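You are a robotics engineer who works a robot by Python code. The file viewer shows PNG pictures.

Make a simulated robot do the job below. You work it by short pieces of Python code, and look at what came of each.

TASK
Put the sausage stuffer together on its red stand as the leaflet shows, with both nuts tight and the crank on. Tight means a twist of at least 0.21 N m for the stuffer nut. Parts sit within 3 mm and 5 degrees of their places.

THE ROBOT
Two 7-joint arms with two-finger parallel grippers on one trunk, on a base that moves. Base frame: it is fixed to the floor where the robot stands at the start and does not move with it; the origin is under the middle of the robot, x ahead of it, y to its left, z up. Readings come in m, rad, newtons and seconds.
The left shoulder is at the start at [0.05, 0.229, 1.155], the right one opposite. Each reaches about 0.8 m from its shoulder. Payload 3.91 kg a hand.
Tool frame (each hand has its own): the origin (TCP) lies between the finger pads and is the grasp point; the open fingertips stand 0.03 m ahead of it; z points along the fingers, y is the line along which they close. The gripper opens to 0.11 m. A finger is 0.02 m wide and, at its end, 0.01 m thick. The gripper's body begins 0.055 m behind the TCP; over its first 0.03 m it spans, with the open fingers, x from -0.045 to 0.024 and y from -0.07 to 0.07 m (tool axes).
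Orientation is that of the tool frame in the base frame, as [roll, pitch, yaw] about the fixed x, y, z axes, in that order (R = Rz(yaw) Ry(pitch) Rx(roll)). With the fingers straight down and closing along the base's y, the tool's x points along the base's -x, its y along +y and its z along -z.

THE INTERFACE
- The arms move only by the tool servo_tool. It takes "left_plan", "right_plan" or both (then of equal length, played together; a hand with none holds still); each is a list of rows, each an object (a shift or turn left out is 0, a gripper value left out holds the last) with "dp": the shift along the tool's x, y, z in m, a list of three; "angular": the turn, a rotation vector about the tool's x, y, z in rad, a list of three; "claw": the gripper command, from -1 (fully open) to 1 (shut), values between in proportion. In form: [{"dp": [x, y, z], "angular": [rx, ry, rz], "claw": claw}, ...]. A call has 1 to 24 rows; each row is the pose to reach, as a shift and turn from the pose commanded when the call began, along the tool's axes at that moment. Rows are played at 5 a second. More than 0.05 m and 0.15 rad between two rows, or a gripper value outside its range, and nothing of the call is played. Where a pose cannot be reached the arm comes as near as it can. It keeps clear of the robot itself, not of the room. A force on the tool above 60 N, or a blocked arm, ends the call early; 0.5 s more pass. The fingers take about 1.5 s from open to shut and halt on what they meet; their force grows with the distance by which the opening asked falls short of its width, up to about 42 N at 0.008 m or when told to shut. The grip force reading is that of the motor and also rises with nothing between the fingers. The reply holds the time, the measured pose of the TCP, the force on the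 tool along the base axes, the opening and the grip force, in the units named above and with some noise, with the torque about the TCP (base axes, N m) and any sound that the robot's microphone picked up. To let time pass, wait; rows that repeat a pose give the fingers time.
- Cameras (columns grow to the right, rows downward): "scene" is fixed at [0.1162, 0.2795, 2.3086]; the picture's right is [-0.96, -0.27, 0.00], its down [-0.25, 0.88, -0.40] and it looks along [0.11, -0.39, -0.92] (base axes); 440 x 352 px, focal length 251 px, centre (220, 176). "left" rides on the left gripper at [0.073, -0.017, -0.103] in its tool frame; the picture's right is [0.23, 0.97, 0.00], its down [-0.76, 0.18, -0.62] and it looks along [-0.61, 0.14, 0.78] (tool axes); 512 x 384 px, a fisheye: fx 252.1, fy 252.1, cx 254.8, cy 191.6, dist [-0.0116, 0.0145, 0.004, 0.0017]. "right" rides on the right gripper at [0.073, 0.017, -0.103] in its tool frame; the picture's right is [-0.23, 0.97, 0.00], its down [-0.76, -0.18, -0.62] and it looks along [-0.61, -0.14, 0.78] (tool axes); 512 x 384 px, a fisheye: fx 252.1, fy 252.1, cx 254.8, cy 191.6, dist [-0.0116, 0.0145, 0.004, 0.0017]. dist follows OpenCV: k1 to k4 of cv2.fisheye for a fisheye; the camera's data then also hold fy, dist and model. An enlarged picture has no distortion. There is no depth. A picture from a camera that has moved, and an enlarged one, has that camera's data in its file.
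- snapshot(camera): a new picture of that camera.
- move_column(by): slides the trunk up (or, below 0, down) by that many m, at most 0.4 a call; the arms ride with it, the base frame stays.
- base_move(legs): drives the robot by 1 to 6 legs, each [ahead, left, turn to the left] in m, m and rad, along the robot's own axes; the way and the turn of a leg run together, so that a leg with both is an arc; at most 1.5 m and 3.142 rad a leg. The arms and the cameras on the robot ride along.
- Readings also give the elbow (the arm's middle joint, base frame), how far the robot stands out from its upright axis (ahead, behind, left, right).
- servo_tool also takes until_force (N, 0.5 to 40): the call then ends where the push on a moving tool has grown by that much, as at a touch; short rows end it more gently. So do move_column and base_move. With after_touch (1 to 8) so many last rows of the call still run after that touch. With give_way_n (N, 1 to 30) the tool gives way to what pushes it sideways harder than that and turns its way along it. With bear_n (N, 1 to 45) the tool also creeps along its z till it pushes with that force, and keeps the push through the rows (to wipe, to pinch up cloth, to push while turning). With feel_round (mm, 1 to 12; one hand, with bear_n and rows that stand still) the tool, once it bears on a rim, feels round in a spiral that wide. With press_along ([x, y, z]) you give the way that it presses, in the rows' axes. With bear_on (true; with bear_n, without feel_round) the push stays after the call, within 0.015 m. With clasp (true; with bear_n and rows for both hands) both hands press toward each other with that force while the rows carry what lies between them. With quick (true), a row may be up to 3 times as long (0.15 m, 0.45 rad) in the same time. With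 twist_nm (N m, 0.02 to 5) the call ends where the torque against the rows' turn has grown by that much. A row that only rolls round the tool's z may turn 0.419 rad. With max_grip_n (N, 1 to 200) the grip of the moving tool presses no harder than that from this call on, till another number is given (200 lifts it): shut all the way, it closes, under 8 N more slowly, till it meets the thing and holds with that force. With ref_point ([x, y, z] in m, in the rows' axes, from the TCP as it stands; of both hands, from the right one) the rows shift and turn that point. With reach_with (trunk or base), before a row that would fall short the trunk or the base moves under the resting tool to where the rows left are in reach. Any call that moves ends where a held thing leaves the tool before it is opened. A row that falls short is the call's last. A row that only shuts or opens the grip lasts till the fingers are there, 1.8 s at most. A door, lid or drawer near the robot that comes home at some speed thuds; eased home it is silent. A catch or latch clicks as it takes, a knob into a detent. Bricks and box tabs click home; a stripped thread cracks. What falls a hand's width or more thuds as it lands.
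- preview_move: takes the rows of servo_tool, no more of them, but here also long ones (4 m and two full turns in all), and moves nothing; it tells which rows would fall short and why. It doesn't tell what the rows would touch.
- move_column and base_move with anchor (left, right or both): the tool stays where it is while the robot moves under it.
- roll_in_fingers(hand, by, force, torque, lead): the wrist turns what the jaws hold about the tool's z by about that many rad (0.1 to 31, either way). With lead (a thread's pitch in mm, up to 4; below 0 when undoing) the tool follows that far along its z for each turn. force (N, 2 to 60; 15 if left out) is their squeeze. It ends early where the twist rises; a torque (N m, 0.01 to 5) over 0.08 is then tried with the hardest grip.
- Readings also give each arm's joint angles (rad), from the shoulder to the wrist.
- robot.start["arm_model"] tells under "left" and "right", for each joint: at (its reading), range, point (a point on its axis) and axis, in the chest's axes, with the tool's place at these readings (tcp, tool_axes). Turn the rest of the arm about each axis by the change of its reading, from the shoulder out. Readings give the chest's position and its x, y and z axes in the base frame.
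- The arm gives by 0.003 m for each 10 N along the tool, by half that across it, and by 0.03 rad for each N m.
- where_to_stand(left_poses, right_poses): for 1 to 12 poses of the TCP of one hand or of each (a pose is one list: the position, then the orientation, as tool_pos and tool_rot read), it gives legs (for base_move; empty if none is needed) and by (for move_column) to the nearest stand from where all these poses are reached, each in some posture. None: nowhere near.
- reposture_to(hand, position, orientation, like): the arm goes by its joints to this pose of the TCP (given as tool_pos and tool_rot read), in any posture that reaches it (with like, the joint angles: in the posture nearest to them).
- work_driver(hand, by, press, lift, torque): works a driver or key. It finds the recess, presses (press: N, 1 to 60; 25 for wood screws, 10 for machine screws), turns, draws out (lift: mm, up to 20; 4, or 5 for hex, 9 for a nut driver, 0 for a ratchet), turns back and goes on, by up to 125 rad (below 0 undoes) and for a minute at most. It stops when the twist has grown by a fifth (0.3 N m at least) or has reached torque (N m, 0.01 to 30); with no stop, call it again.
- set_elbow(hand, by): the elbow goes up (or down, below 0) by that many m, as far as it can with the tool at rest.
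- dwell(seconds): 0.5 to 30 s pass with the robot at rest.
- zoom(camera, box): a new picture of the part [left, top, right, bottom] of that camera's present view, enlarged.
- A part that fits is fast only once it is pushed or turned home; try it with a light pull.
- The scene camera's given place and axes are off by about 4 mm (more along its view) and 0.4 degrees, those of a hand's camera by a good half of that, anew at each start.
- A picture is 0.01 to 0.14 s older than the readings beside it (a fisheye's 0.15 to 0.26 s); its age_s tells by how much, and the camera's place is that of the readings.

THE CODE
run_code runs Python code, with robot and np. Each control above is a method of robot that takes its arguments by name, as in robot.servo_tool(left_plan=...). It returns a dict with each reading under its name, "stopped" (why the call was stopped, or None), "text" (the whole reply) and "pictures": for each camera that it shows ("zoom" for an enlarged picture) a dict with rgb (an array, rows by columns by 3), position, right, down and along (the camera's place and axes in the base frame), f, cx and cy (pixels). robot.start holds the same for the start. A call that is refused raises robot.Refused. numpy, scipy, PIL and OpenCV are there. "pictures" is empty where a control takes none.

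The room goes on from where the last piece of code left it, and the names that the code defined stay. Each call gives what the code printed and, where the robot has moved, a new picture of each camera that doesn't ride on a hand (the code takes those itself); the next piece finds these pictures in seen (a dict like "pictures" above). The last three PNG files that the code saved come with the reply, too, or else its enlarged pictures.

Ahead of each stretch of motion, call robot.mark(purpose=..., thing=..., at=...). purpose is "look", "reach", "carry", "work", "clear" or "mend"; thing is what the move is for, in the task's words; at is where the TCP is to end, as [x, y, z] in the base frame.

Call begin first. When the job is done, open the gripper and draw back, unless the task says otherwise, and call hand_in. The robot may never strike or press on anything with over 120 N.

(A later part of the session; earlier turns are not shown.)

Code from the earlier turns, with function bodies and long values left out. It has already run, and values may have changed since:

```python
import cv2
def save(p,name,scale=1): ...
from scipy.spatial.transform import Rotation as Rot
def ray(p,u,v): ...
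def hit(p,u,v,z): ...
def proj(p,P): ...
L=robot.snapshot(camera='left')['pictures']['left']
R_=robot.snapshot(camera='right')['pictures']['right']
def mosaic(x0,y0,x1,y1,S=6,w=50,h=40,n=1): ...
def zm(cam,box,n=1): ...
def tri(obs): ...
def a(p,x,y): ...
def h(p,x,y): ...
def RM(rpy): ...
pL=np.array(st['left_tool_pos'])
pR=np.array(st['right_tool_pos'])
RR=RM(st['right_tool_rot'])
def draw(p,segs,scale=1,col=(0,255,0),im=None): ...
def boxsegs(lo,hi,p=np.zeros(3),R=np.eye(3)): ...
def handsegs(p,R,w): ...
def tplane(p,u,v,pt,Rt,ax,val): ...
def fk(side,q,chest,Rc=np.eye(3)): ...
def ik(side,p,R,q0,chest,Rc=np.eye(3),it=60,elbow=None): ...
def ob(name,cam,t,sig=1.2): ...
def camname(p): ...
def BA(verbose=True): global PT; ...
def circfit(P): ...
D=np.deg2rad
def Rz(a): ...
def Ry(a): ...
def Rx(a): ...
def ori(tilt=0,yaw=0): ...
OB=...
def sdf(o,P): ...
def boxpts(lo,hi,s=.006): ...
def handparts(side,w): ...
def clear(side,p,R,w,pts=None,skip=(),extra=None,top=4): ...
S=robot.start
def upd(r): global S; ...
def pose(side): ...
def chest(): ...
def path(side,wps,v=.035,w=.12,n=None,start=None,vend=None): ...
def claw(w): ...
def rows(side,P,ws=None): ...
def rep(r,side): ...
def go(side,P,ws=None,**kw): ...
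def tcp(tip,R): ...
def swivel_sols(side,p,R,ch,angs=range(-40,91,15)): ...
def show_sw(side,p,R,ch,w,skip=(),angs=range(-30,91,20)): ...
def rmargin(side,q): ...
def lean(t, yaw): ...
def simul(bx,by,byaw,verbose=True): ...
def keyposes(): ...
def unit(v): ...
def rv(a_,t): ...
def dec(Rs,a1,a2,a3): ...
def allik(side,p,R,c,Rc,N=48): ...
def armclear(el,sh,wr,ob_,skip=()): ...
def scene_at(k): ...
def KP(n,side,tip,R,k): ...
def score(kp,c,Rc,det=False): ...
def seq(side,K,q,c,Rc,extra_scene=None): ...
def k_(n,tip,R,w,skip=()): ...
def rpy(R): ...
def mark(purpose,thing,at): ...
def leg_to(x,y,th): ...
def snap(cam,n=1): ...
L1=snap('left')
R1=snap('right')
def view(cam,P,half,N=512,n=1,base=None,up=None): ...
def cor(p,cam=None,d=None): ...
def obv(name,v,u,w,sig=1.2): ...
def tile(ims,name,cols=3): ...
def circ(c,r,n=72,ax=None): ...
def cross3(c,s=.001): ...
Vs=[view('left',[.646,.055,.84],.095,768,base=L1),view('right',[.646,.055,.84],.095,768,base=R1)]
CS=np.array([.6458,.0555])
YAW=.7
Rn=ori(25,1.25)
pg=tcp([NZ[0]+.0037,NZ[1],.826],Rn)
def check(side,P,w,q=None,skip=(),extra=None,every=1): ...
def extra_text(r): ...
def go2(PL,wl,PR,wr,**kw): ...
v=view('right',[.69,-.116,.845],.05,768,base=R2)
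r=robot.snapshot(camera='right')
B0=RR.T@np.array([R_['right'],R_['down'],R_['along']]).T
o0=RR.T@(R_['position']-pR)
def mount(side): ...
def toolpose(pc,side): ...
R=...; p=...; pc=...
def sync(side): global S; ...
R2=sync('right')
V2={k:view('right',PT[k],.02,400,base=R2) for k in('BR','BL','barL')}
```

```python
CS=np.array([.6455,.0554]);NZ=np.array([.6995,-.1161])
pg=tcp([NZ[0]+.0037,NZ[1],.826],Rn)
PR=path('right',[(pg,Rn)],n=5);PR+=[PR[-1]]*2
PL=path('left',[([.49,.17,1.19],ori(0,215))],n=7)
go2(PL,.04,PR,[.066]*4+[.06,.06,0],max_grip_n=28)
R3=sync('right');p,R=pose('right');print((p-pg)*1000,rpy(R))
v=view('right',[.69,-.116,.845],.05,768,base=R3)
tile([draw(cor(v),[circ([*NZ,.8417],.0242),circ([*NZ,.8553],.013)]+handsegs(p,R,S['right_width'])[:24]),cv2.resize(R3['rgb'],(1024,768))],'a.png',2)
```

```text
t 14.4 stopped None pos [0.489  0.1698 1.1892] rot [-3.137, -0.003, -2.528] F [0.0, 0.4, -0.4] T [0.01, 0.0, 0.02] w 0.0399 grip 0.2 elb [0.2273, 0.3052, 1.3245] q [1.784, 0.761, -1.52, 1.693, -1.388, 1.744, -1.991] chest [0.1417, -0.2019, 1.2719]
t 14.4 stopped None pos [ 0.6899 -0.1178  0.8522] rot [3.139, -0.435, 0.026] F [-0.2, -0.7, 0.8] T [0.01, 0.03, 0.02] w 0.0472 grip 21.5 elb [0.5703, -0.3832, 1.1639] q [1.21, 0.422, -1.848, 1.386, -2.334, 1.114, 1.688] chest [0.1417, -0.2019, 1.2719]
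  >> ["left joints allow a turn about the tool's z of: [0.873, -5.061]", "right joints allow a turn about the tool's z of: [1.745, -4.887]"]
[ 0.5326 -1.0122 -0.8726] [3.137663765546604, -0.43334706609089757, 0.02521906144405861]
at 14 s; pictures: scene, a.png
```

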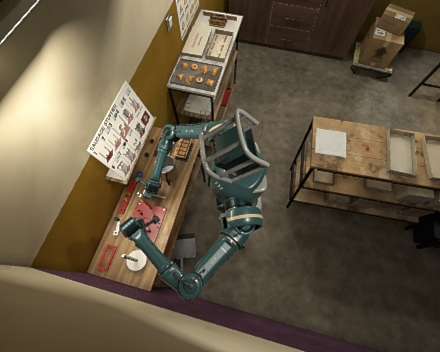

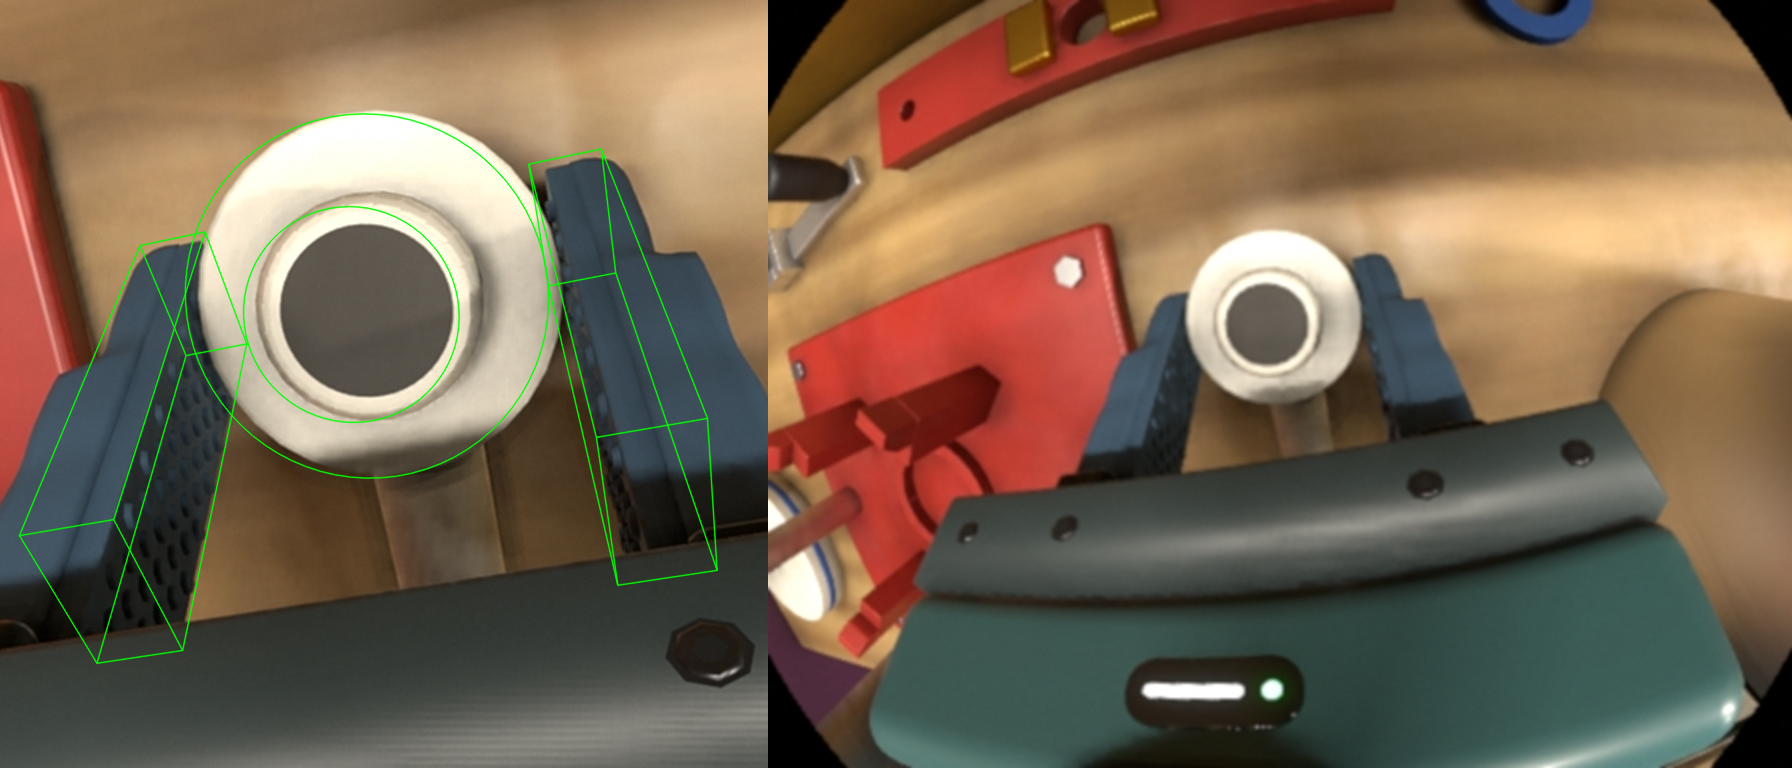

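```python
cv=cor(v);n1=hit(cv,367,310,.8553);n2=hit(cv,380,293,.8417);print(n1,n2)
p,R=pose('right')
# object frame of the nozzle (bottom centre) in the tool frame
def grab(side,po,Ro):
    p,R=pose(side);return R.T@(np.array(po)-p),R.T@Ro
def tool_for(g,po,Ro):
    R=Ro@g[1].T;return np.array(po)-R@g[0],R
def objpose(side,g):
    p,R=pose(side);return p+R@g[0],R@g[1]
gN=grab('right',[*(n1[:2]+n2[:2])/2,.800],Rz(D(1.25)));print(gN[0])
nozpts=np.vstack([circ([0,0,z],.024,24) for z in(0,.02,.042)]+[circ([x,0,.023],.009,8,[1,0,0]) for x in np.linspace(-.03,-.121,8)])
ex=gN[0]+nozpts@gN[1].T
Ro=Rz(D(YAW))
W=[tool_for(gN,x,Ro) for x in([.675,-.117,.84],[.60,-.085,.89],[.59,-.01,.90],[.625,.05,.895],[*CS,.865],[*CS,.828])]
PR=path('right',W,v=.028);print(len(PR))
check('right',PR,.048,extra=ex,skip=[('load','table')])
```

```text
[ 0.6999 -0.1183  0.8553] [ 0.7003 -0.1185  0.8417]
[-0.0138  0.001   0.0513]
15
0 [ 0.686 -0.117  0.863] e0 m0.53 j5 elb [ 0.57 -0.39  1.17] [(18, 'body', 'postR'), (19, 'cam', 'shelf'), (24, 'body', 'studR')]
1 [ 0.673 -0.116  0.884] e0 m0.54 j5 elb [ 0.58 -0.39  1.18] [(17, 'body', 'postR'), (21, 'cam', 'shelf'), (22, 'body', 'studR')]
2 [ 0.655 -0.114  0.902] e0 m0.55 j5 elb [ 0.58 -0.39  1.19] [(15, 'body', 'postR'), (20, 'body', 'studR'), (29, 'finger', 'postR')]
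3 [ 0.629 -0.107  0.919] e0 m0.55 j5 elb [ 0.58 -0.39  1.19] [(16, 'body', 'postR'), (22, 'body', 'studR'), (22, 'finger', 'postR')]
4 [ 0.605 -0.097  0.934] e0 m0.56 j5 elb [ 0.58 -0.38  1.19] [(25, 'finger', 'postR'), (30, 'finger', 'studR'), (35, 'body', 'postR')]
5 [ 0.591 -0.084  0.942] e0 m0.54 j6 elb [ 0.58 -0.37  1.19] [(28, 'finger', 'postR'), (33, 'finger', 'studR'), (35, 'load', 'postR')]
6 [ 0.586 -0.062  0.948] e0 m0.52 j6 elb [ 0.58 -0.34  1.19] [(26, 'load', 'postR'), (30, 'finger', 'postR'), (31, 'cam', 'studR')]
7 [ 0.582 -0.032  0.951] e0 m0.51 j6 elb [ 0.57 -0.32  1.19] [(16, 'cam', 'studR'), (22, 'load', 'postR'), (22, 'load', 'supb3')]
8 [ 0.581 -0.004  0.952] e0 m0.52 j6 elb [ 0.56 -0.29  1.19] [(16, 'cam', 'studR'), (21, 'load', 'supb3'), (27, 'cam', 'postR')]
9 [0.592 0.025 0.951] e0 m0.45 j2 elb [ 0.55 -0.27  1.19] [(20, 'load', 'supb3'), (26, 'cam', 'studR'), (32, 'finger', 'postR')]
10 [0.61  0.047 0.949] e0 m0.38 j2 elb [ 0.54 -0.25  1.19] [(21, 'load', 'supb3'), (34, 'load', 'sup3'), (34, 'load', 'supb2')]
11 [0.628 0.055 0.937] e0 m0.34 j2 elb [ 0.54 -0.24  1.19] [(29, 'load', 'sup3'), (29, 'load', 'supb3'), (31, 'body', 'postL')]
12 [0.636 0.056 0.911] e0 m0.31 j2 elb [ 0.53 -0.23  1.17] [(25, 'body', 'postL'), (25, 'load', 'sup0'), (25, 'load', 'sup1')]
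13 [0.636 0.056 0.889] e0 m0.28 j2 elb [ 0.52 -0.22  1.16] [(20, 'finger', 'supb2'), (21, 'finger', 'sup0'), (21, 'finger', 'sup1')]
14 [0.636 0.056 0.88 ] e0 m0.27 j2 elb [ 0.51 -0.22  1.16] [(17, 'finger', 'sup2'), (17, 'finger', 'supb2'), (17, 'load', 'plate')]
at 14 s; pictures: none, as the robot has not moved
```

```python
W=[tool_for(gN,x,Ro) for x in([.675,-.119,.84],[.595,-.09,.89],[.582,-.01,.90],[.62,.05,.895],[*CS,.865],[*CS,.828])]
PR=path('right',W,v=.026)
mark('carry','nozzle elbow',tool_for(gN,[*CS,.811],Ro)[0])
go('right',PR)
R4=sync('right');L4=sync('left');po,Ro_=objpose('right',gN);print(po,Rot.from_matrix(Ro_).as_euler('xyz',degrees=True))
v=view('right',[*CS,.85],.075,900,base=R4);v2=view('left',[.62,.055,.84],.08,900,base=L4)
def nozsegs(po,Ro): return [po+circ([0,0,z],r_)@Ro.T for z,r_ in((0,.024),(.0417,.024),(.0553,.0105))]+[[po+Ro@[0,0,.0235],po+Ro@[-.12,0,.0235]]]
def standsegs():
    Rs=Rz(D(YAW));s=[circ([*CS,.8187],.025),circ([*CS,.8187],.031)]
    for an in(45,135,225,315):
        M=Rs@Rz(D(an));s.append([np.array([*CS,0])+M@x for x in([.0505,-.007,.861],[.0505,.007,.861],[.061,.007,.861],[.061,-.007,.861],[.0505,-.007,.861])])
    return s
tile([draw(cor(x),standsegs(),col=(0,255,255),im=draw(cor(x),nozsegs(po,Ro_))) for x in(v,v2)],'a.png',2)
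```

```text
t 16.0 stopped stopped in row 6 (right hand): the held thing left the tool; the commanded pose is now the measured one pos [ 0.6206 -0.1099  0.9222] rot [-3.137, -0.442, 0.007] F [0.3, 0.7, 0.4] T [-0.01, -0.03, 0.0] w 0.0267 grip 0.0 elb [0.5765, -0.394, 1.1908] q [1.311, 0.468, -1.82, 1.752, -2.323, 1.372, 1.883] chest [0.1402, -0.2019, 1.2686]
  >> ["right joints allow a turn about the tool's z of: [1.571, -5.236]", 'stopped in row 6 (right hand): the held thing left the tool; the commanded pose is now the measured one']
[ 0.6322 -0.108   0.8693] [ 0.4841 -0.5023  0.4183]
at 17 s; pictures: scene, a.png
```

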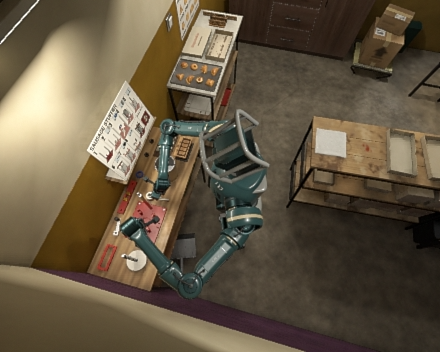

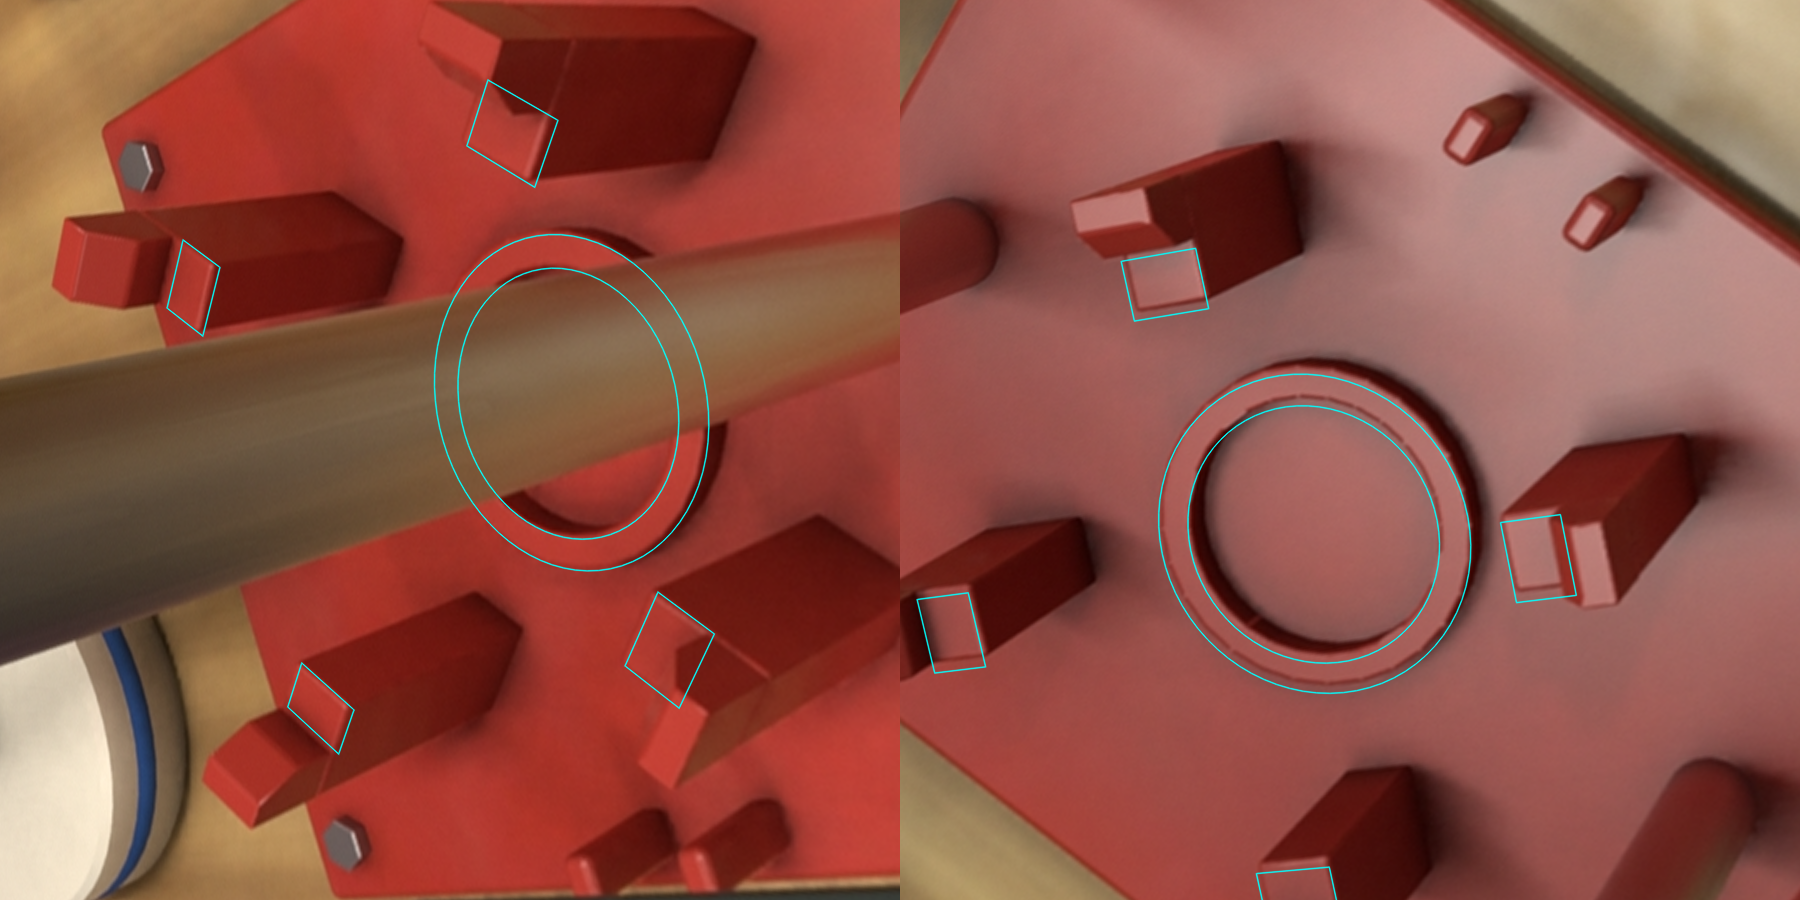

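```python
print(S['text'])
tile([cv2.resize(R4['rgb'],(1024,768)),cv2.resize(L4['rgb'],(1024,768))],'a.png',2)
tile([view('left',[.66,-.116,.83],.11,768,base=L4),view('scene',[.66,-.116,.83],.11,768)],'b.png',2)
```

```text
time: 16.0
left_tool_pos: [0.4908, 0.1699, 1.1883]
left_tool_rot: [-3.137, -0.003, -2.528]
left_wrist_force: [-1.0, 0.1, 0.9]
left_ft_torque: [-0.03, 0.04, 0.02]
left_width: 0.0399
left_finger_force: 0.1
left_joint angles: [1.791, 0.757, -1.517, 1.689, -1.382, 1.751, -1.991]
left_elbow: [0.2274, 0.3055, 1.324]
right_tool_pos: [0.6206, -0.1099, 0.9222]
right_tool_rot: [-3.137, -0.442, 0.007]
right_wrist_force: [0.3, 0.7, 0.4]
right_ft_torque: [-0.01, -0.03, 0.0]
right_width: 0.0267
right_finger_force: 0.0
right_joint angles: [1.311, 0.468, -1.82, 1.752, -2.323, 1.372, 1.883]
right_elbow: [0.5765, -0.394, 1.1908]
right joints allow a turn about the tool's z of: [1.571, -5.236]
trunk travel left (down, up): [-0.488, 0.015]
robot x, y, heading: [0.1401, -0.2017, 0.413]
stands out: [0.517, 0.295, 0.491, 0.415]
chest position: [0.1402, -0.2019, 1.2686]
chest axes: [[0.9147, 0.404, 0.0], [-0.404, 0.9147, 0.0002], [0.0001, -0.0002, 1.0]]
stopped in row 6 (right hand): the held thing left the tool; the commanded pose is now the measured one
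at 17 s; pictures: b.png
```

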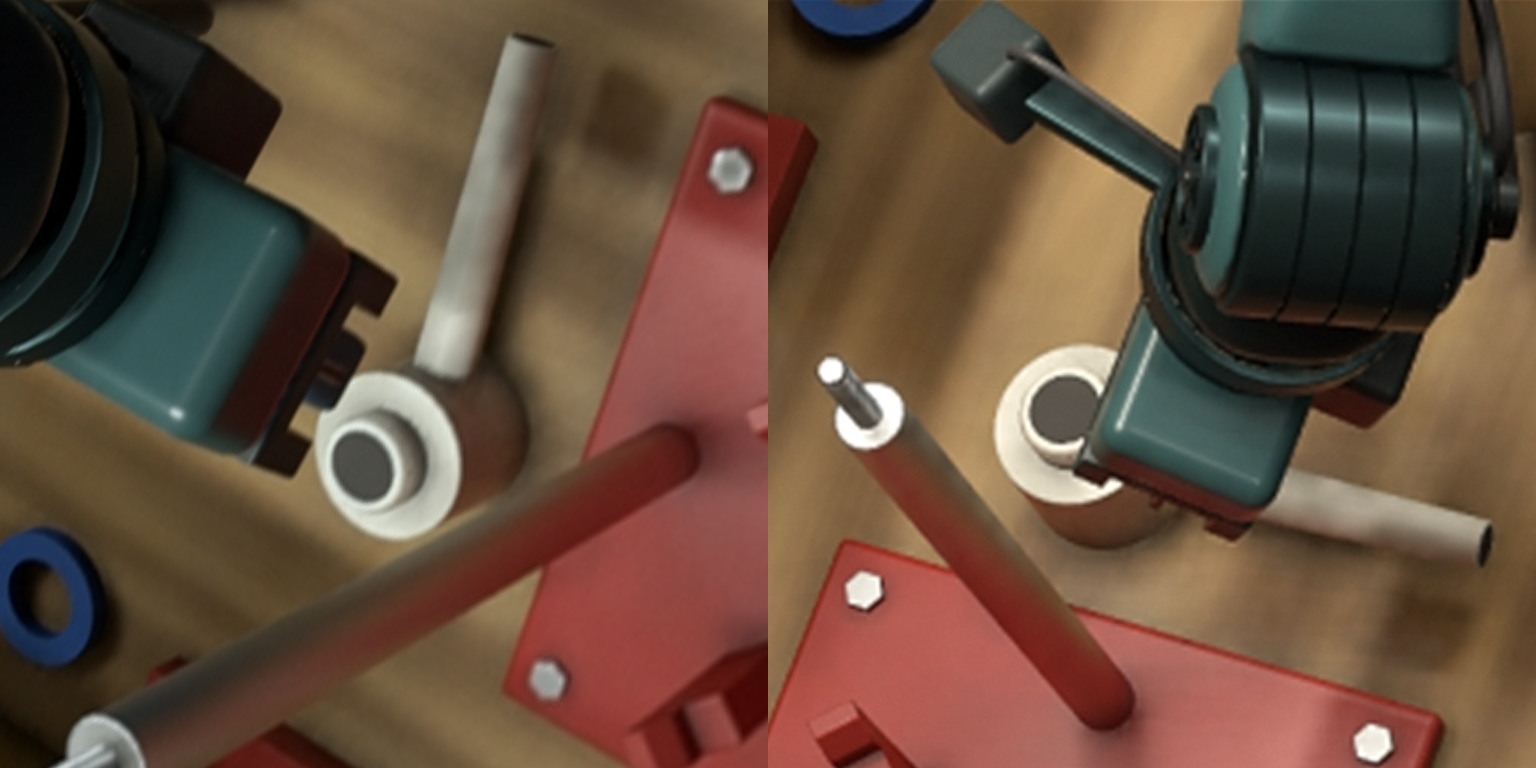

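```python
v=view('right',[.665,-.105,.845],.06,768,base=R4);v2=view('left',[.63,-.105,.83],.09,768,base=L4)
tile([v,v2,cv2.resize(R4['rgb'],(1024,768))],'a.png',3)
```

```text
at 17 s; pictures: none, as the robot has not moved
```

View /workdir/runs/start0/a.png

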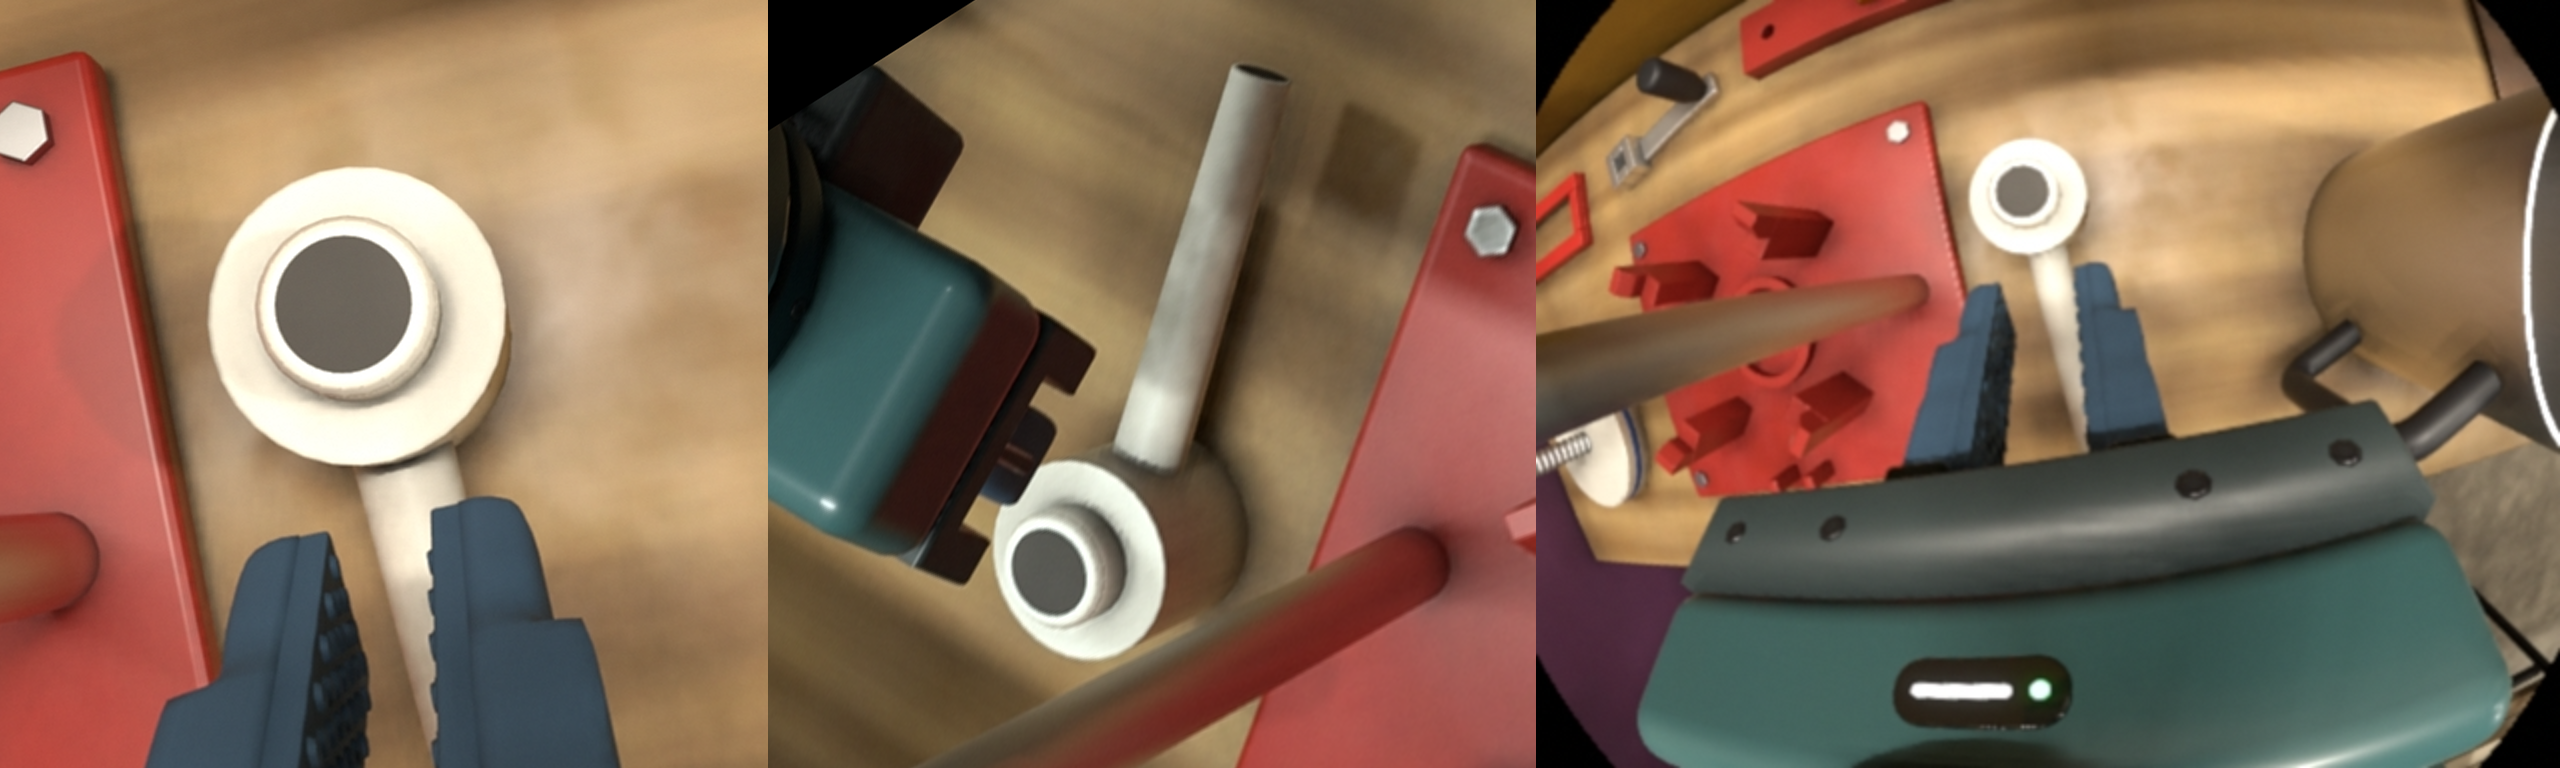

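```python
cv,cv2_=cor(v),cor(v2)
print(hit(cv,344,304,.8554),hit(cv,357,316,.8416),tri([(cv,344,304),(cv2_,281,572)]),hit(cv2_,281,572,.8554),hit(cv2_,493,74,.8235))
NZ=hit(cv,344,304,.8554)[:2];dd=hit(cv2_,281,572,.8554)-hit(cv2_,493,74,.8235);nyaw=np.degrees(np.arctan2(dd[1],dd[0]));print(NZ,nyaw)
for t in(10,15,20,25):
    for y in(10,20,30,40):
        R=ori(t,y);f=Rz(D(y))@[1,0,0];tip=np.array([*NZ,.813+.01*np.sin(D(t))])+f*.013*np.tan(D(t))
        c1=clear('right',tcp(tip,R),R,.06,skip=[('finger','table'),('finger','plate')],top=2)
        R2_=Rz(D(YAW-nyaw))@R;tip2=np.array([*CS,.011])+Rz(D(YAW-nyaw))@(tip-[*NZ,0])
        c2=clear('right',tcp(tip2,R2_),R2_,.056,skip=[('finger','plate')],top=2);print(t,y,c1,c2)
```

```text
[ 0.6758 -0.1031  0.8554] [ 0.6758 -0.1031  0.8416] (array([ 0.6753, -0.1033,  0.8511]), array([1.4, 1.4])) [ 0.6717 -0.1017  0.8554] [ 0.5523 -0.1071  0.8235]
[ 0.6758 -0.1031] 2.574040451974545
10 10 [(8, 'body', 'postR'), (10, 'wrist', 'postR')] [(9, 'finger', 'sup2'), (15, 'finger', 'sup1')]
10 20 [(9, 'body', 'postR'), (15, 'body', 'studR')] [(3, 'finger', 'sup2'), (10, 'finger', 'sup1')]
10 30 [(9, 'body', 'postR'), (14, 'body', 'studR')] [(1, 'finger', 'sup2'), (4, 'finger', 'sup1')]
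10 40 [(9, 'body', 'postR'), (15, 'body', 'studR')] [(3, 'finger', 'sup2'), (4, 'finger', 'sup1')]
15 10 [(8, 'body', 'postR'), (13, 'body', 'studR')] [(7, 'finger', 'sup2'), (11, 'finger', 'supb2')]
15 20 [(9, 'body', 'postR'), (15, 'body', 'studR')] [(1, 'finger', 'sup2'), (9, 'finger', 'supb2')]
15 30 [(9, 'body', 'postR'), (15, 'body', 'studR')] [(1, 'finger', 'sup2'), (5, 'finger', 'sup1')]
15 40 [(14, 'body', 'postR'), (18, 'finger', 'postR')] [(3, 'finger', 'sup2'), (4, 'finger', 'sup1')]
20 10 [(8, 'body', 'postR'), (13, 'body', 'studR')] [(5, 'finger', 'sup2'), (8, 'finger', 'supb2')]
20 20 [(9, 'body', 'postR'), (15, 'body', 'studR')] [(0, 'finger', 'sup2'), (8, 'finger', 'supb2')]
20 30 [(12, 'body', 'postR'), (17, 'body', 'studR')] [(1, 'finger', 'sup2'), (6, 'finger', 'sup1')]
20 40 [(19, 'body', 'postR'), (19, 'finger', 'postR')] [(3, 'finger', 'sup2'), (4, 'finger', 'sup1')]
25 10 [(8, 'body', 'postR'), (13, 'body', 'studR')] [(2, 'finger', 'sup2'), (6, 'finger', 'supb2')]
25 20 [(10, 'body', 'postR'), (15, 'body', 'studR')] [(-1, 'finger', 'sup2'), (8, 'body', 'supb3')]
25 30 [(16, 'body', 'postR'), (17, 'finger', 'postR')] [(1, 'finger', 'sup2'), (7, 'body', 'supb3')]
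25 40 [(19, 'finger', 'postR'), (24, 'body', 'postR')] [(3, 'finger', 'sup2'), (4, 'finger', 'sup1')]
at 17 s; pictures: none, as the robot has not moved
```

```python
def blob(v,uv,tol=25):
    im=cv2.GaussianBlur(v['rgb'],(0,0),1);m=np.zeros((im.shape[0]+2,im.shape[1]+2),np.uint8)
    cv2.floodFill(im.copy(),m,(int(uv[0]),int(uv[1])),(0,0,0),(tol,)*3,(tol,)*3,4|cv2.FLOODFILL_FIXED_RANGE|cv2.FLOODFILL_MASK_ONLY|(1<<8))
    c=max(cv2.findContours(m[1:-1,1:-1].copy(),cv2.RETR_EXTERNAL,cv2.CHAIN_APPROX_NONE)[0],key=len)[:,0].astype(float);return c
for x,uv in((v,(344,304)),(v2,(281,572))):
    c=blob(x,uv,50);print(c.mean(0),circfit([hit(cor(x),*u,.8554) for u in c]))
Rn=ori(15,8);f=Rz(D(8))@[1,0,0];pg=tcp(np.array([*NZ,.8155])+f*.0035,Rn)
PR=path('right',[(pg+[-.022,-.004,.058],ori(20,5)),(pg+[-.005,0,.03],Rn),(pg,Rn)],v=.018,n=10)
ws=[.03,.045,.058]+[.062]*7
OB['noz']=('c',NZ,.024,.8,.8417);OB['spig']=('c',NZ,.0135,.8,.8555)
check('right',PR,ws,skip=[('finger','table')])
```

```text
[342.6571 303.966 ] (array([ 0.6759, -0.1029]), np.float64(0.010213945942394354), np.float64(4.360422841531268e-05))
[280.5901 571.6622] (array([ 0.6718, -0.1019]), np.float64(0.009888631451665734), np.float64(9.874773998085869e-05))
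0 [ 0.627 -0.107  0.919] e0 m0.56 j5 elb [ 0.58 -0.39  1.19] [(19, 'body', 'postR'), (24, 'body', 'studR'), (32, 'finger', 'postR')]
1 [ 0.636 -0.108  0.914] e0 m0.59 j5 elb [ 0.58 -0.39  1.19] [(12, 'body', 'postR'), (18, 'body', 'studR'), (23, 'finger', 'postR')]
2 [ 0.645 -0.108  0.907] e0 m0.63 j5 elb [ 0.58 -0.39  1.19] [(8, 'body', 'postR'), (14, 'body', 'studR'), (17, 'finger', 'postR')]
3 [ 0.653 -0.107  0.899] e0 m0.67 j5 elb [ 0.58 -0.39  1.19] [(8, 'body', 'postR'), (14, 'body', 'studR'), (15, 'finger', 'postR')]
4 [ 0.66  -0.106  0.89 ] e0 m0.71 j5 elb [ 0.58 -0.39  1.18] [(7, 'body', 'postR'), (13, 'body', 'studR'), (14, 'finger', 'postR')]
5 [ 0.665 -0.104  0.879] e0 m0.75 j5 elb [ 0.58 -0.39  1.18] [(6, 'body', 'postR'), (10, 'finger', 'noz'), (11, 'cam', 'shelf')]
6 [ 0.668 -0.104  0.869] e0 m0.76 j5 elb [ 0.57 -0.38  1.17] [(6, 'body', 'postR'), (7, 'finger', 'noz'), (12, 'body', 'studR')]
7 [ 0.67  -0.104  0.857] e0 m0.76 j5 elb [ 0.57 -0.38  1.17] [(7, 'body', 'postR'), (7, 'finger', 'noz'), (12, 'body', 'studR')]
8 [ 0.671 -0.104  0.848] e0 m0.75 j5 elb [ 0.57 -0.38  1.16] [(6, 'finger', 'plate'), (7, 'body', 'postR'), (7, 'finger', 'noz')]
9 [ 0.672 -0.104  0.844] e0 m0.75 j5 elb [ 0.57 -0.38  1.16] [(4, 'finger', 'plate'), (7, 'body', 'postR'), (7, 'finger', 'noz')]
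at 17 s; pictures: none, as the robot has not moved
```

```python
print(proj(cv2_,PT['FR']),hit(cv2_,723,230,.816),PT['FR'],proj(cv,PT['BR']))
del OB['noz'],OB['spig']
Rn=ori(17,8);pg=tcp(np.array([*NZ,.816])+f*.004,Rn)
PR=path('right',[(pg+[-.022,-.005,.055],ori(21,5)),(pg+[-.006,-.001,.028],Rn),(pg,Rn)],v=.018,n=10)
PR+=[PR[-1]]*2
mark('mend','nozzle elbow',pg)
go('right',PR,[.03,.045,.058]+[.061]*7+[.058,0],max_grip_n=200)
R5=sync('right');p,R=pose('right');print((p-pg)*1000)
v=view('right',[*NZ,.845],.05,700,base=R5);save(v,'a.png')
```

```text
[[717.6567 239.1532]] [ 0.5642 -0.0456  0.816 ] [ 0.5666 -0.0459  0.816 ] [[ 16.6025 135.207 ]]
t 20.3 stopped None pos [ 0.67   -0.1057  0.8429] rot [-3.139, -0.298, 0.137] F [0.7, 0.8, -0.2] T [0.01, 0.02, 0.01] w 0.0469 grip 42.3 elb [0.5697, -0.3808, 1.1577] q [1.197, 0.412, -1.812, 1.36, -2.176, 1.082, 1.48] chest [0.1401, -0.2016, 1.2686]
  >> ["right joints allow a turn about the tool's z of: [2.094, -4.712]"]
[-1.1553  0.3547 -1.7895]
at 20 s; pictures: scene, a.png
```

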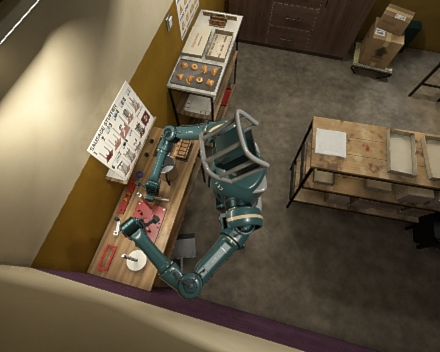

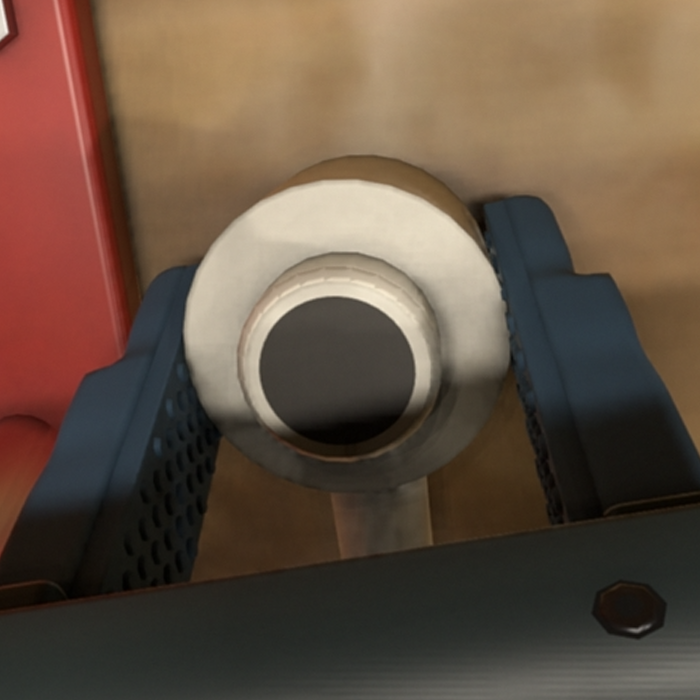

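```python
cv=cor(v);n1=hit(cv,337,370,.8554);n2=hit(cv,346,335,.8416);print(n1,n2)
gN=grab('right',[*(n1[:2]+n2[:2])/2,.800],Rz(D(nyaw)));print(gN[0])
p,R=pose('right')
PR=path('right',[(p+[-.006,-.001,.015],R)],n=3);PR+=[PR[-1]]*3
go('right',PR,0)
R6=sync('right');po,Ro_=objpose('right',gN)
v6=view('right',po+[0,0,.045],.05,700,base=R6);L6=sync('left');v7=view('left',po+[-.04,0,.025],.09,700,base=L6)
tile([draw(cor(x),nozsegs(po,Ro_)) for x in(v6,v7)],'a.png',2)
```

```text
[ 0.6753 -0.1037  0.8554] [ 0.676  -0.1038  0.8416]
[-0.007   0.0012  0.0427]
t 21.6 stopped None pos [ 0.6636 -0.1066  0.8592] rot [-3.139, -0.298, 0.137] F [-0.2, -0.1, -0.6] T [0.02, -0.01, 0.03] w 0.0469 grip 42.3 elb [0.5745, -0.3824, 1.1687] q [1.234, 0.433, -1.824, 1.428, -2.166, 1.11, 1.511] chest [0.1411, -0.202, 1.2702]
  >> ["right joints allow a turn about the tool's z of: [2.094, -4.712]"]
at 22 s; pictures: scene, a.png
```

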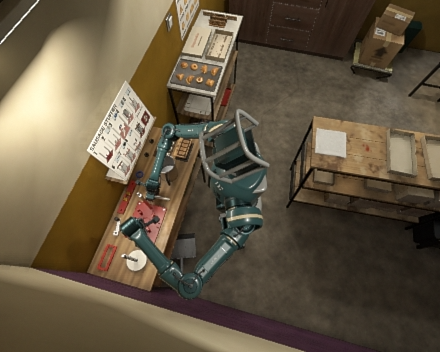

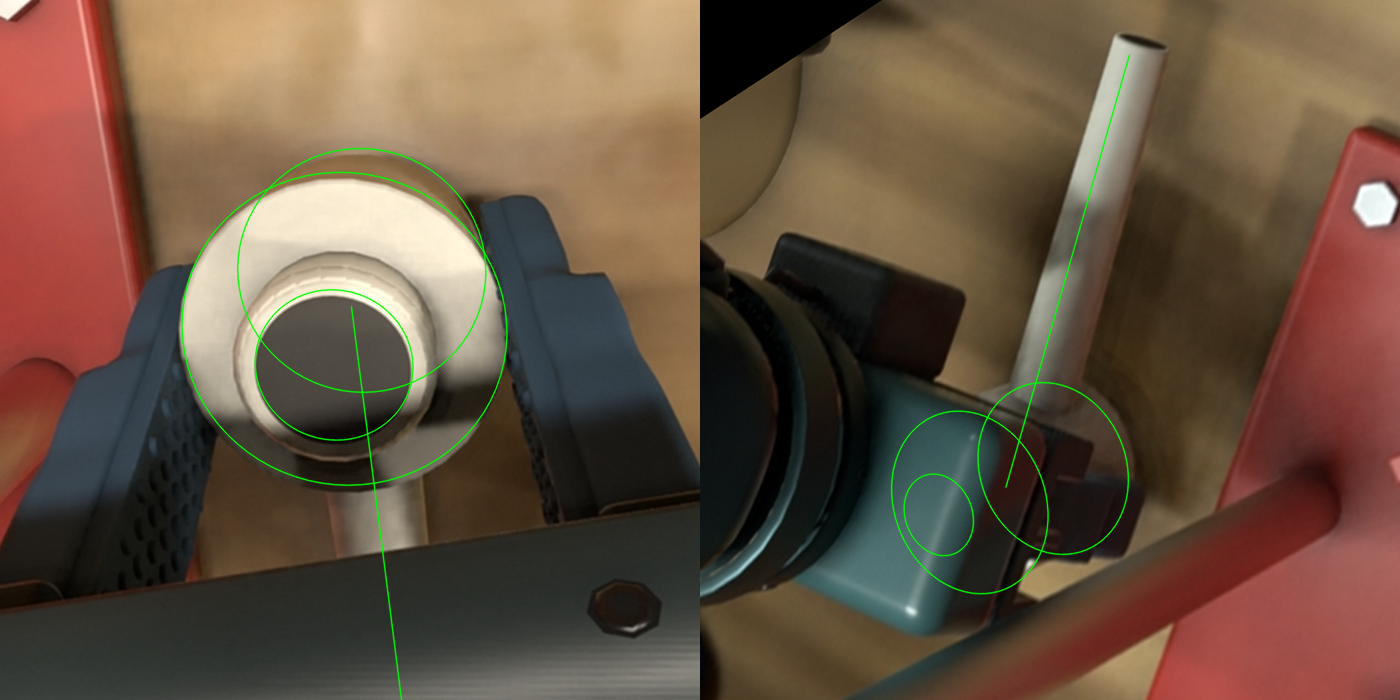

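```python
gN=(gN[0]+pose('right')[1].T@np.array([-.0006,0,0]),gN[1])
ex=gN[0]+nozpts@gN[1].T
W=[tool_for(gN,x,Ro) for x in([.635,-.108,.855],[.585,-.085,.89],[.575,-.015,.90],[.615,.05,.897],[*CS,.865],[*CS,.828])]
PR=path('right',W,v=.02);print(len(PR))
check('right',PR,.048,extra=ex,skip=[('load','table')])
```

```text
19
0 [ 0.659 -0.106  0.865] e0 m0.69 j5 elb [ 0.57 -0.39  1.17] [(8, 'body', 'postR'), (13, 'body', 'studR'), (22, 'finger', 'postR')]
1 [ 0.648 -0.107  0.88 ] e0 m0.69 j5 elb [ 0.58 -0.39  1.18] [(7, 'body', 'postR'), (13, 'body', 'studR'), (21, 'finger', 'postR')]
2 [ 0.634 -0.108  0.894] e0 m0.69 j5 elb [ 0.58 -0.39  1.18] [(11, 'body', 'postR'), (17, 'body', 'studR'), (21, 'finger', 'postR')]
3 [ 0.619 -0.106  0.907] e0 m0.69 j5 elb [ 0.58 -0.4   1.19] [(21, 'body', 'postR'), (26, 'finger', 'postR'), (27, 'body', 'studR')]
4 [ 0.6   -0.1    0.919] e0 m0.69 j6 elb [ 0.58 -0.39  1.19] [(34, 'finger', 'postR'), (37, 'body', 'postR'), (39, 'finger', 'studR')]
5 [ 0.585 -0.091  0.929] e0 m0.65 j6 elb [ 0.58 -0.38  1.19] [(41, 'cam', 'postR'), (42, 'finger', 'postR'), (46, 'cam', 'studR')]
6 [ 0.578 -0.079  0.935] e0 m0.63 j6 elb [ 0.58 -0.37  1.2 ] [(33, 'cam', 'postR'), (37, 'cam', 'studR'), (44, 'load', 'postR')]
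7 [ 0.574 -0.061  0.939] e0 m0.61 j6 elb [ 0.58 -0.35  1.2 ] [(21, 'cam', 'postR'), (22, 'cam', 'studR'), (37, 'stalk', 'postR')]
8 [ 0.571 -0.039  0.942] e0 m0.61 j6 elb [ 0.57 -0.33  1.19] [(9, 'cam', 'studR'), (11, 'cam', 'postR'), (28, 'load', 'supb3')]
9 [ 0.57  -0.018  0.943] e0 m0.60 j6 elb [ 0.57 -0.31  1.19] [(5, 'cam', 'studR'), (9, 'cam', 'postR'), (21, 'load', 'supb3')]
10 [0.573 0.002 0.943] e0 m0.55 j2 elb [ 0.56 -0.29  1.19] [(11, 'cam', 'studR'), (13, 'cam', 'postR'), (21, 'load', 'supb3')]
11 [0.583 0.023 0.942] e0 m0.48 j2 elb [ 0.56 -0.27  1.19] [(20, 'load', 'supb3'), (23, 'cam', 'postR'), (23, 'cam', 'studR')]
12 [0.596 0.041 0.941] e0 m0.42 j2 elb [ 0.55 -0.26  1.19] [(19, 'load', 'supb3'), (31, 'finger', 'supb3'), (34, 'body', 'postR')]
13 [0.61 0.05 0.94] e0 m0.39 j2 elb [ 0.54 -0.25  1.19] [(23, 'load', 'supb3'), (30, 'body', 'postR'), (30, 'load', 'supb2')]
14 [0.626 0.054 0.93 ] e0 m0.36 j2 elb [ 0.54 -0.24  1.19] [(26, 'body', 'postR'), (27, 'load', 'supb3'), (29, 'finger', 'supb2')]
15 [0.64  0.056 0.912] e0 m0.33 j2 elb [ 0.53 -0.23  1.18] [(25, 'body', 'postL'), (25, 'load', 'sup2'), (25, 'load', 'sup3')]
16 [0.64  0.056 0.894] e0 m0.31 j2 elb [ 0.52 -0.23  1.17] [(19, 'finger', 'sup1'), (22, 'finger', 'sup2'), (23, 'finger', 'supb2')]
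17 [0.64  0.056 0.878] e0 m0.29 j2 elb [ 0.52 -0.23  1.16] [(15, 'finger', 'sup2'), (17, 'finger', 'sup1'), (18, 'finger', 'supb2')]
18 [0.64  0.056 0.871] e0 m0.28 j2 elb [ 0.51 -0.22  1.16] [(12, 'finger', 'sup2'), (16, 'finger', 'supb2'), (17, 'finger', 'sup1')]
at 22 s; pictures: none, as the robot has not moved
```

```python
W=[tool_for(gN,x,Ro) for x in([.63,-.109,.853],[.57,-.085,.888],[.555,-.015,.90],[.605,.05,.898],[*CS,.865],[*CS,.828])]
PR=path('right',W,v=.022);print(len(PR))
print(min(clear('right',p,R,.048,extra=ex,skip=[('load','table')],top=1)[0] for p,R in PR[3:]))
mark('carry','nozzle elbow',tool_for(gN,[*CS,.811],Ro)[0])
go('right',PR,0)
R4=sync('right');L4=sync('left');po,Ro_=objpose('right',gN);print(po,Rot.from_matrix(Ro_).as_euler('xyz',degrees=True))
v=view('right',[*CS,.86],.07,900,base=R4);v2=view('left',[.60,.055,.84],.09,900,base=L4)
tile([draw(cor(x),standsegs(),col=(0,255,255),im=draw(cor(x),nozsegs(po,Ro_))) for x in(v,v2)],'a.png',2)
```

```text
19
(12, 'finger', 'sup2')
t 25.8 stopped None pos [0.6398 0.0557 0.8693] rot [3.14, -0.295, 0.112] F [-0.1, 0.1, -1.5] T [-0.01, -0.02, -0.02] w 0.0469 grip 41.4 elb [0.5161, -0.2278, 1.1521] q [1.199, -0.119, -1.728, 0.798, -2.077, 1.171, 1.396] chest [0.1412, -0.2022, 1.2671]
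  >> ["right joints allow a turn about the tool's z of: [1.92, -4.363]"]
[0.6455 0.0565 0.8257] [-0.0945 -0.0519  0.8639]
at 26 s; pictures: scene, a.png
```

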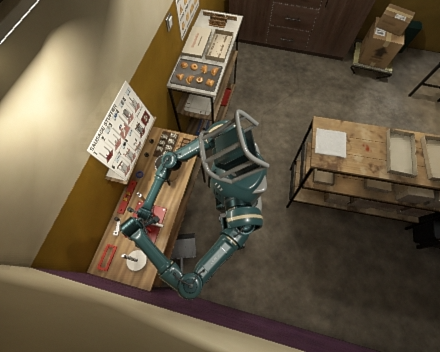

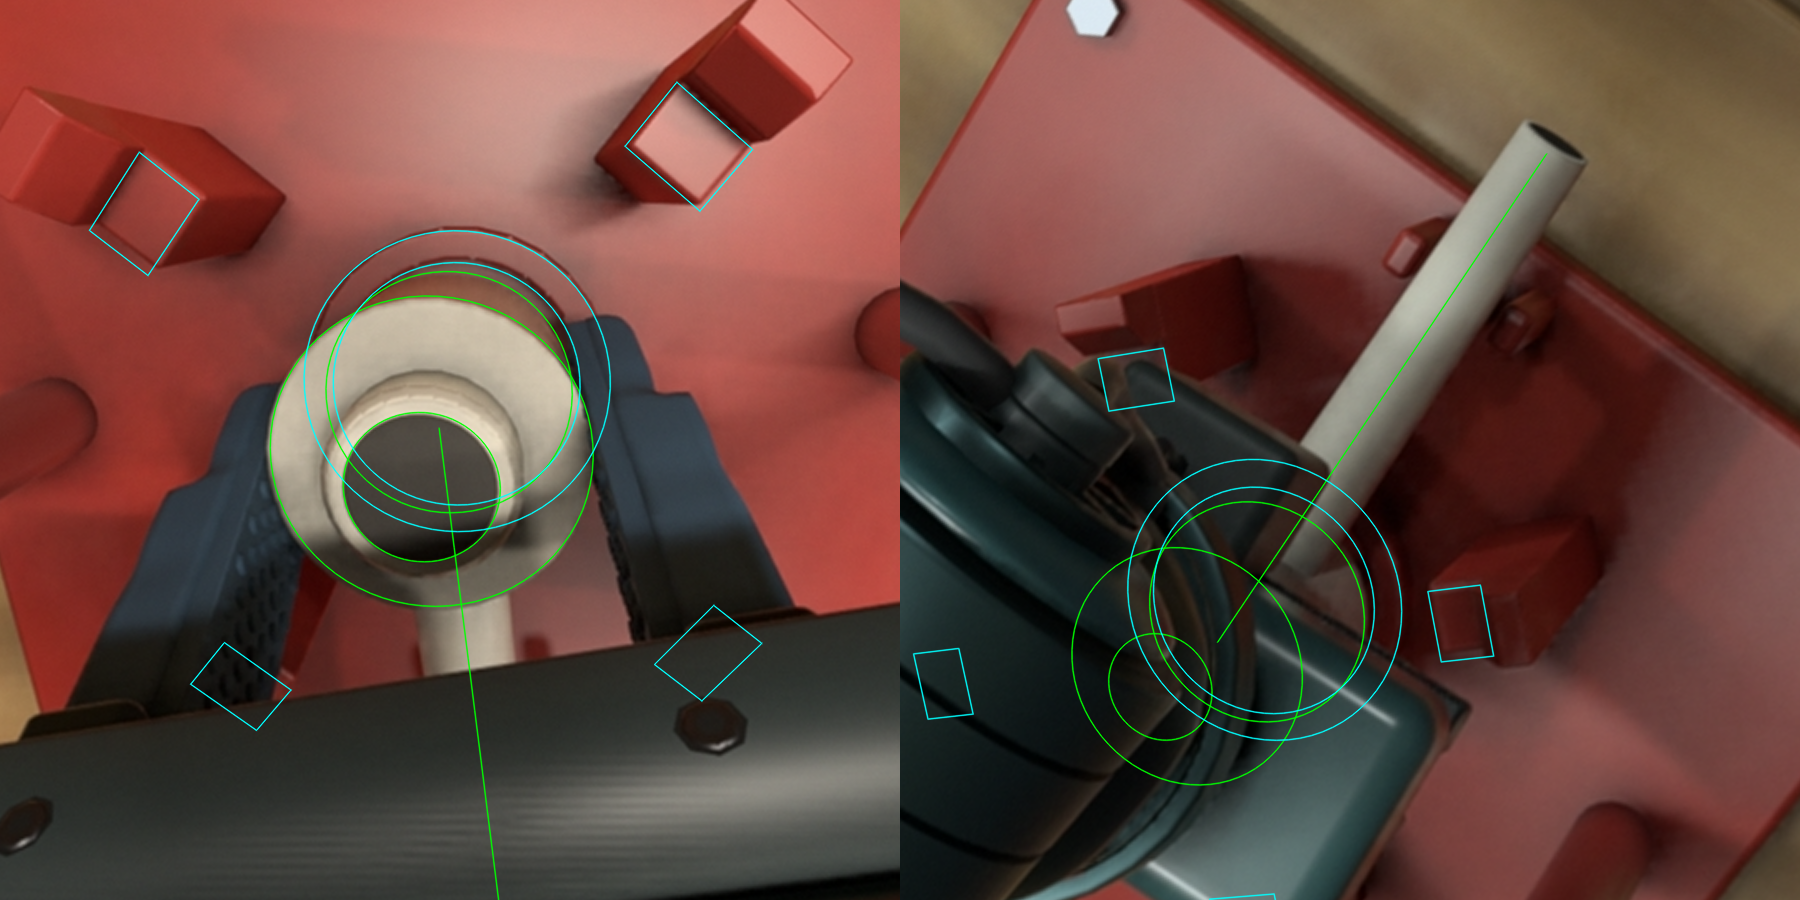

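```python
tgt=np.array([.6461,.0551])
PR=path('right',[tool_for(gN,[*tgt,.822],Ro),tool_for(gN,[*tgt,.807],Ro)],n=8)
go('right',PR,0,until_force=5)
R4=sync('right');L4=sync('left');po,Ro_=objpose('right',gN);print(po,Rot.from_matrix(Ro_).as_euler('xyz',degrees=True))
v=view('right',[*CS,.85],.07,900,base=R4);v2=view('left',[.60,.055,.84],.09,900,base=L4)
tile([draw(cor(x),standsegs(),col=(0,255,255),im=draw(cor(x),nozsegs(po,Ro_))) for x in(v,v2)],'a.png',2)
```

```text
t 28.0 stopped stopped in row 8 (right hand): the force on the tool changed by as much as was asked; the commanded pose now lies on the row's line, as far along as the tool got pos [0.639  0.0534 0.8553] rot [3.14, -0.295, 0.112] F [0.9, -0.3, 0.6] T [0.03, -0.04, -0.01] w 0.0469 grip 41.8 elb [0.5112, -0.2241, 1.1452] q [1.171, -0.131, -1.735, 0.752, -2.084, 1.14, 1.381] chest [0.1411, -0.2023, 1.2671]
  >> ["right joints allow a turn about the tool's z of: [1.745, -4.363]", "stopped in row 8 (right hand): the force on the tool changed by as much as was asked; the commanded pose now lies on the row's line, as far along as the tool got"]
[0.6469 0.053  0.8129] [-0.1261 -0.0285  0.9549]
at 28 s; pictures: scene, a.png
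```

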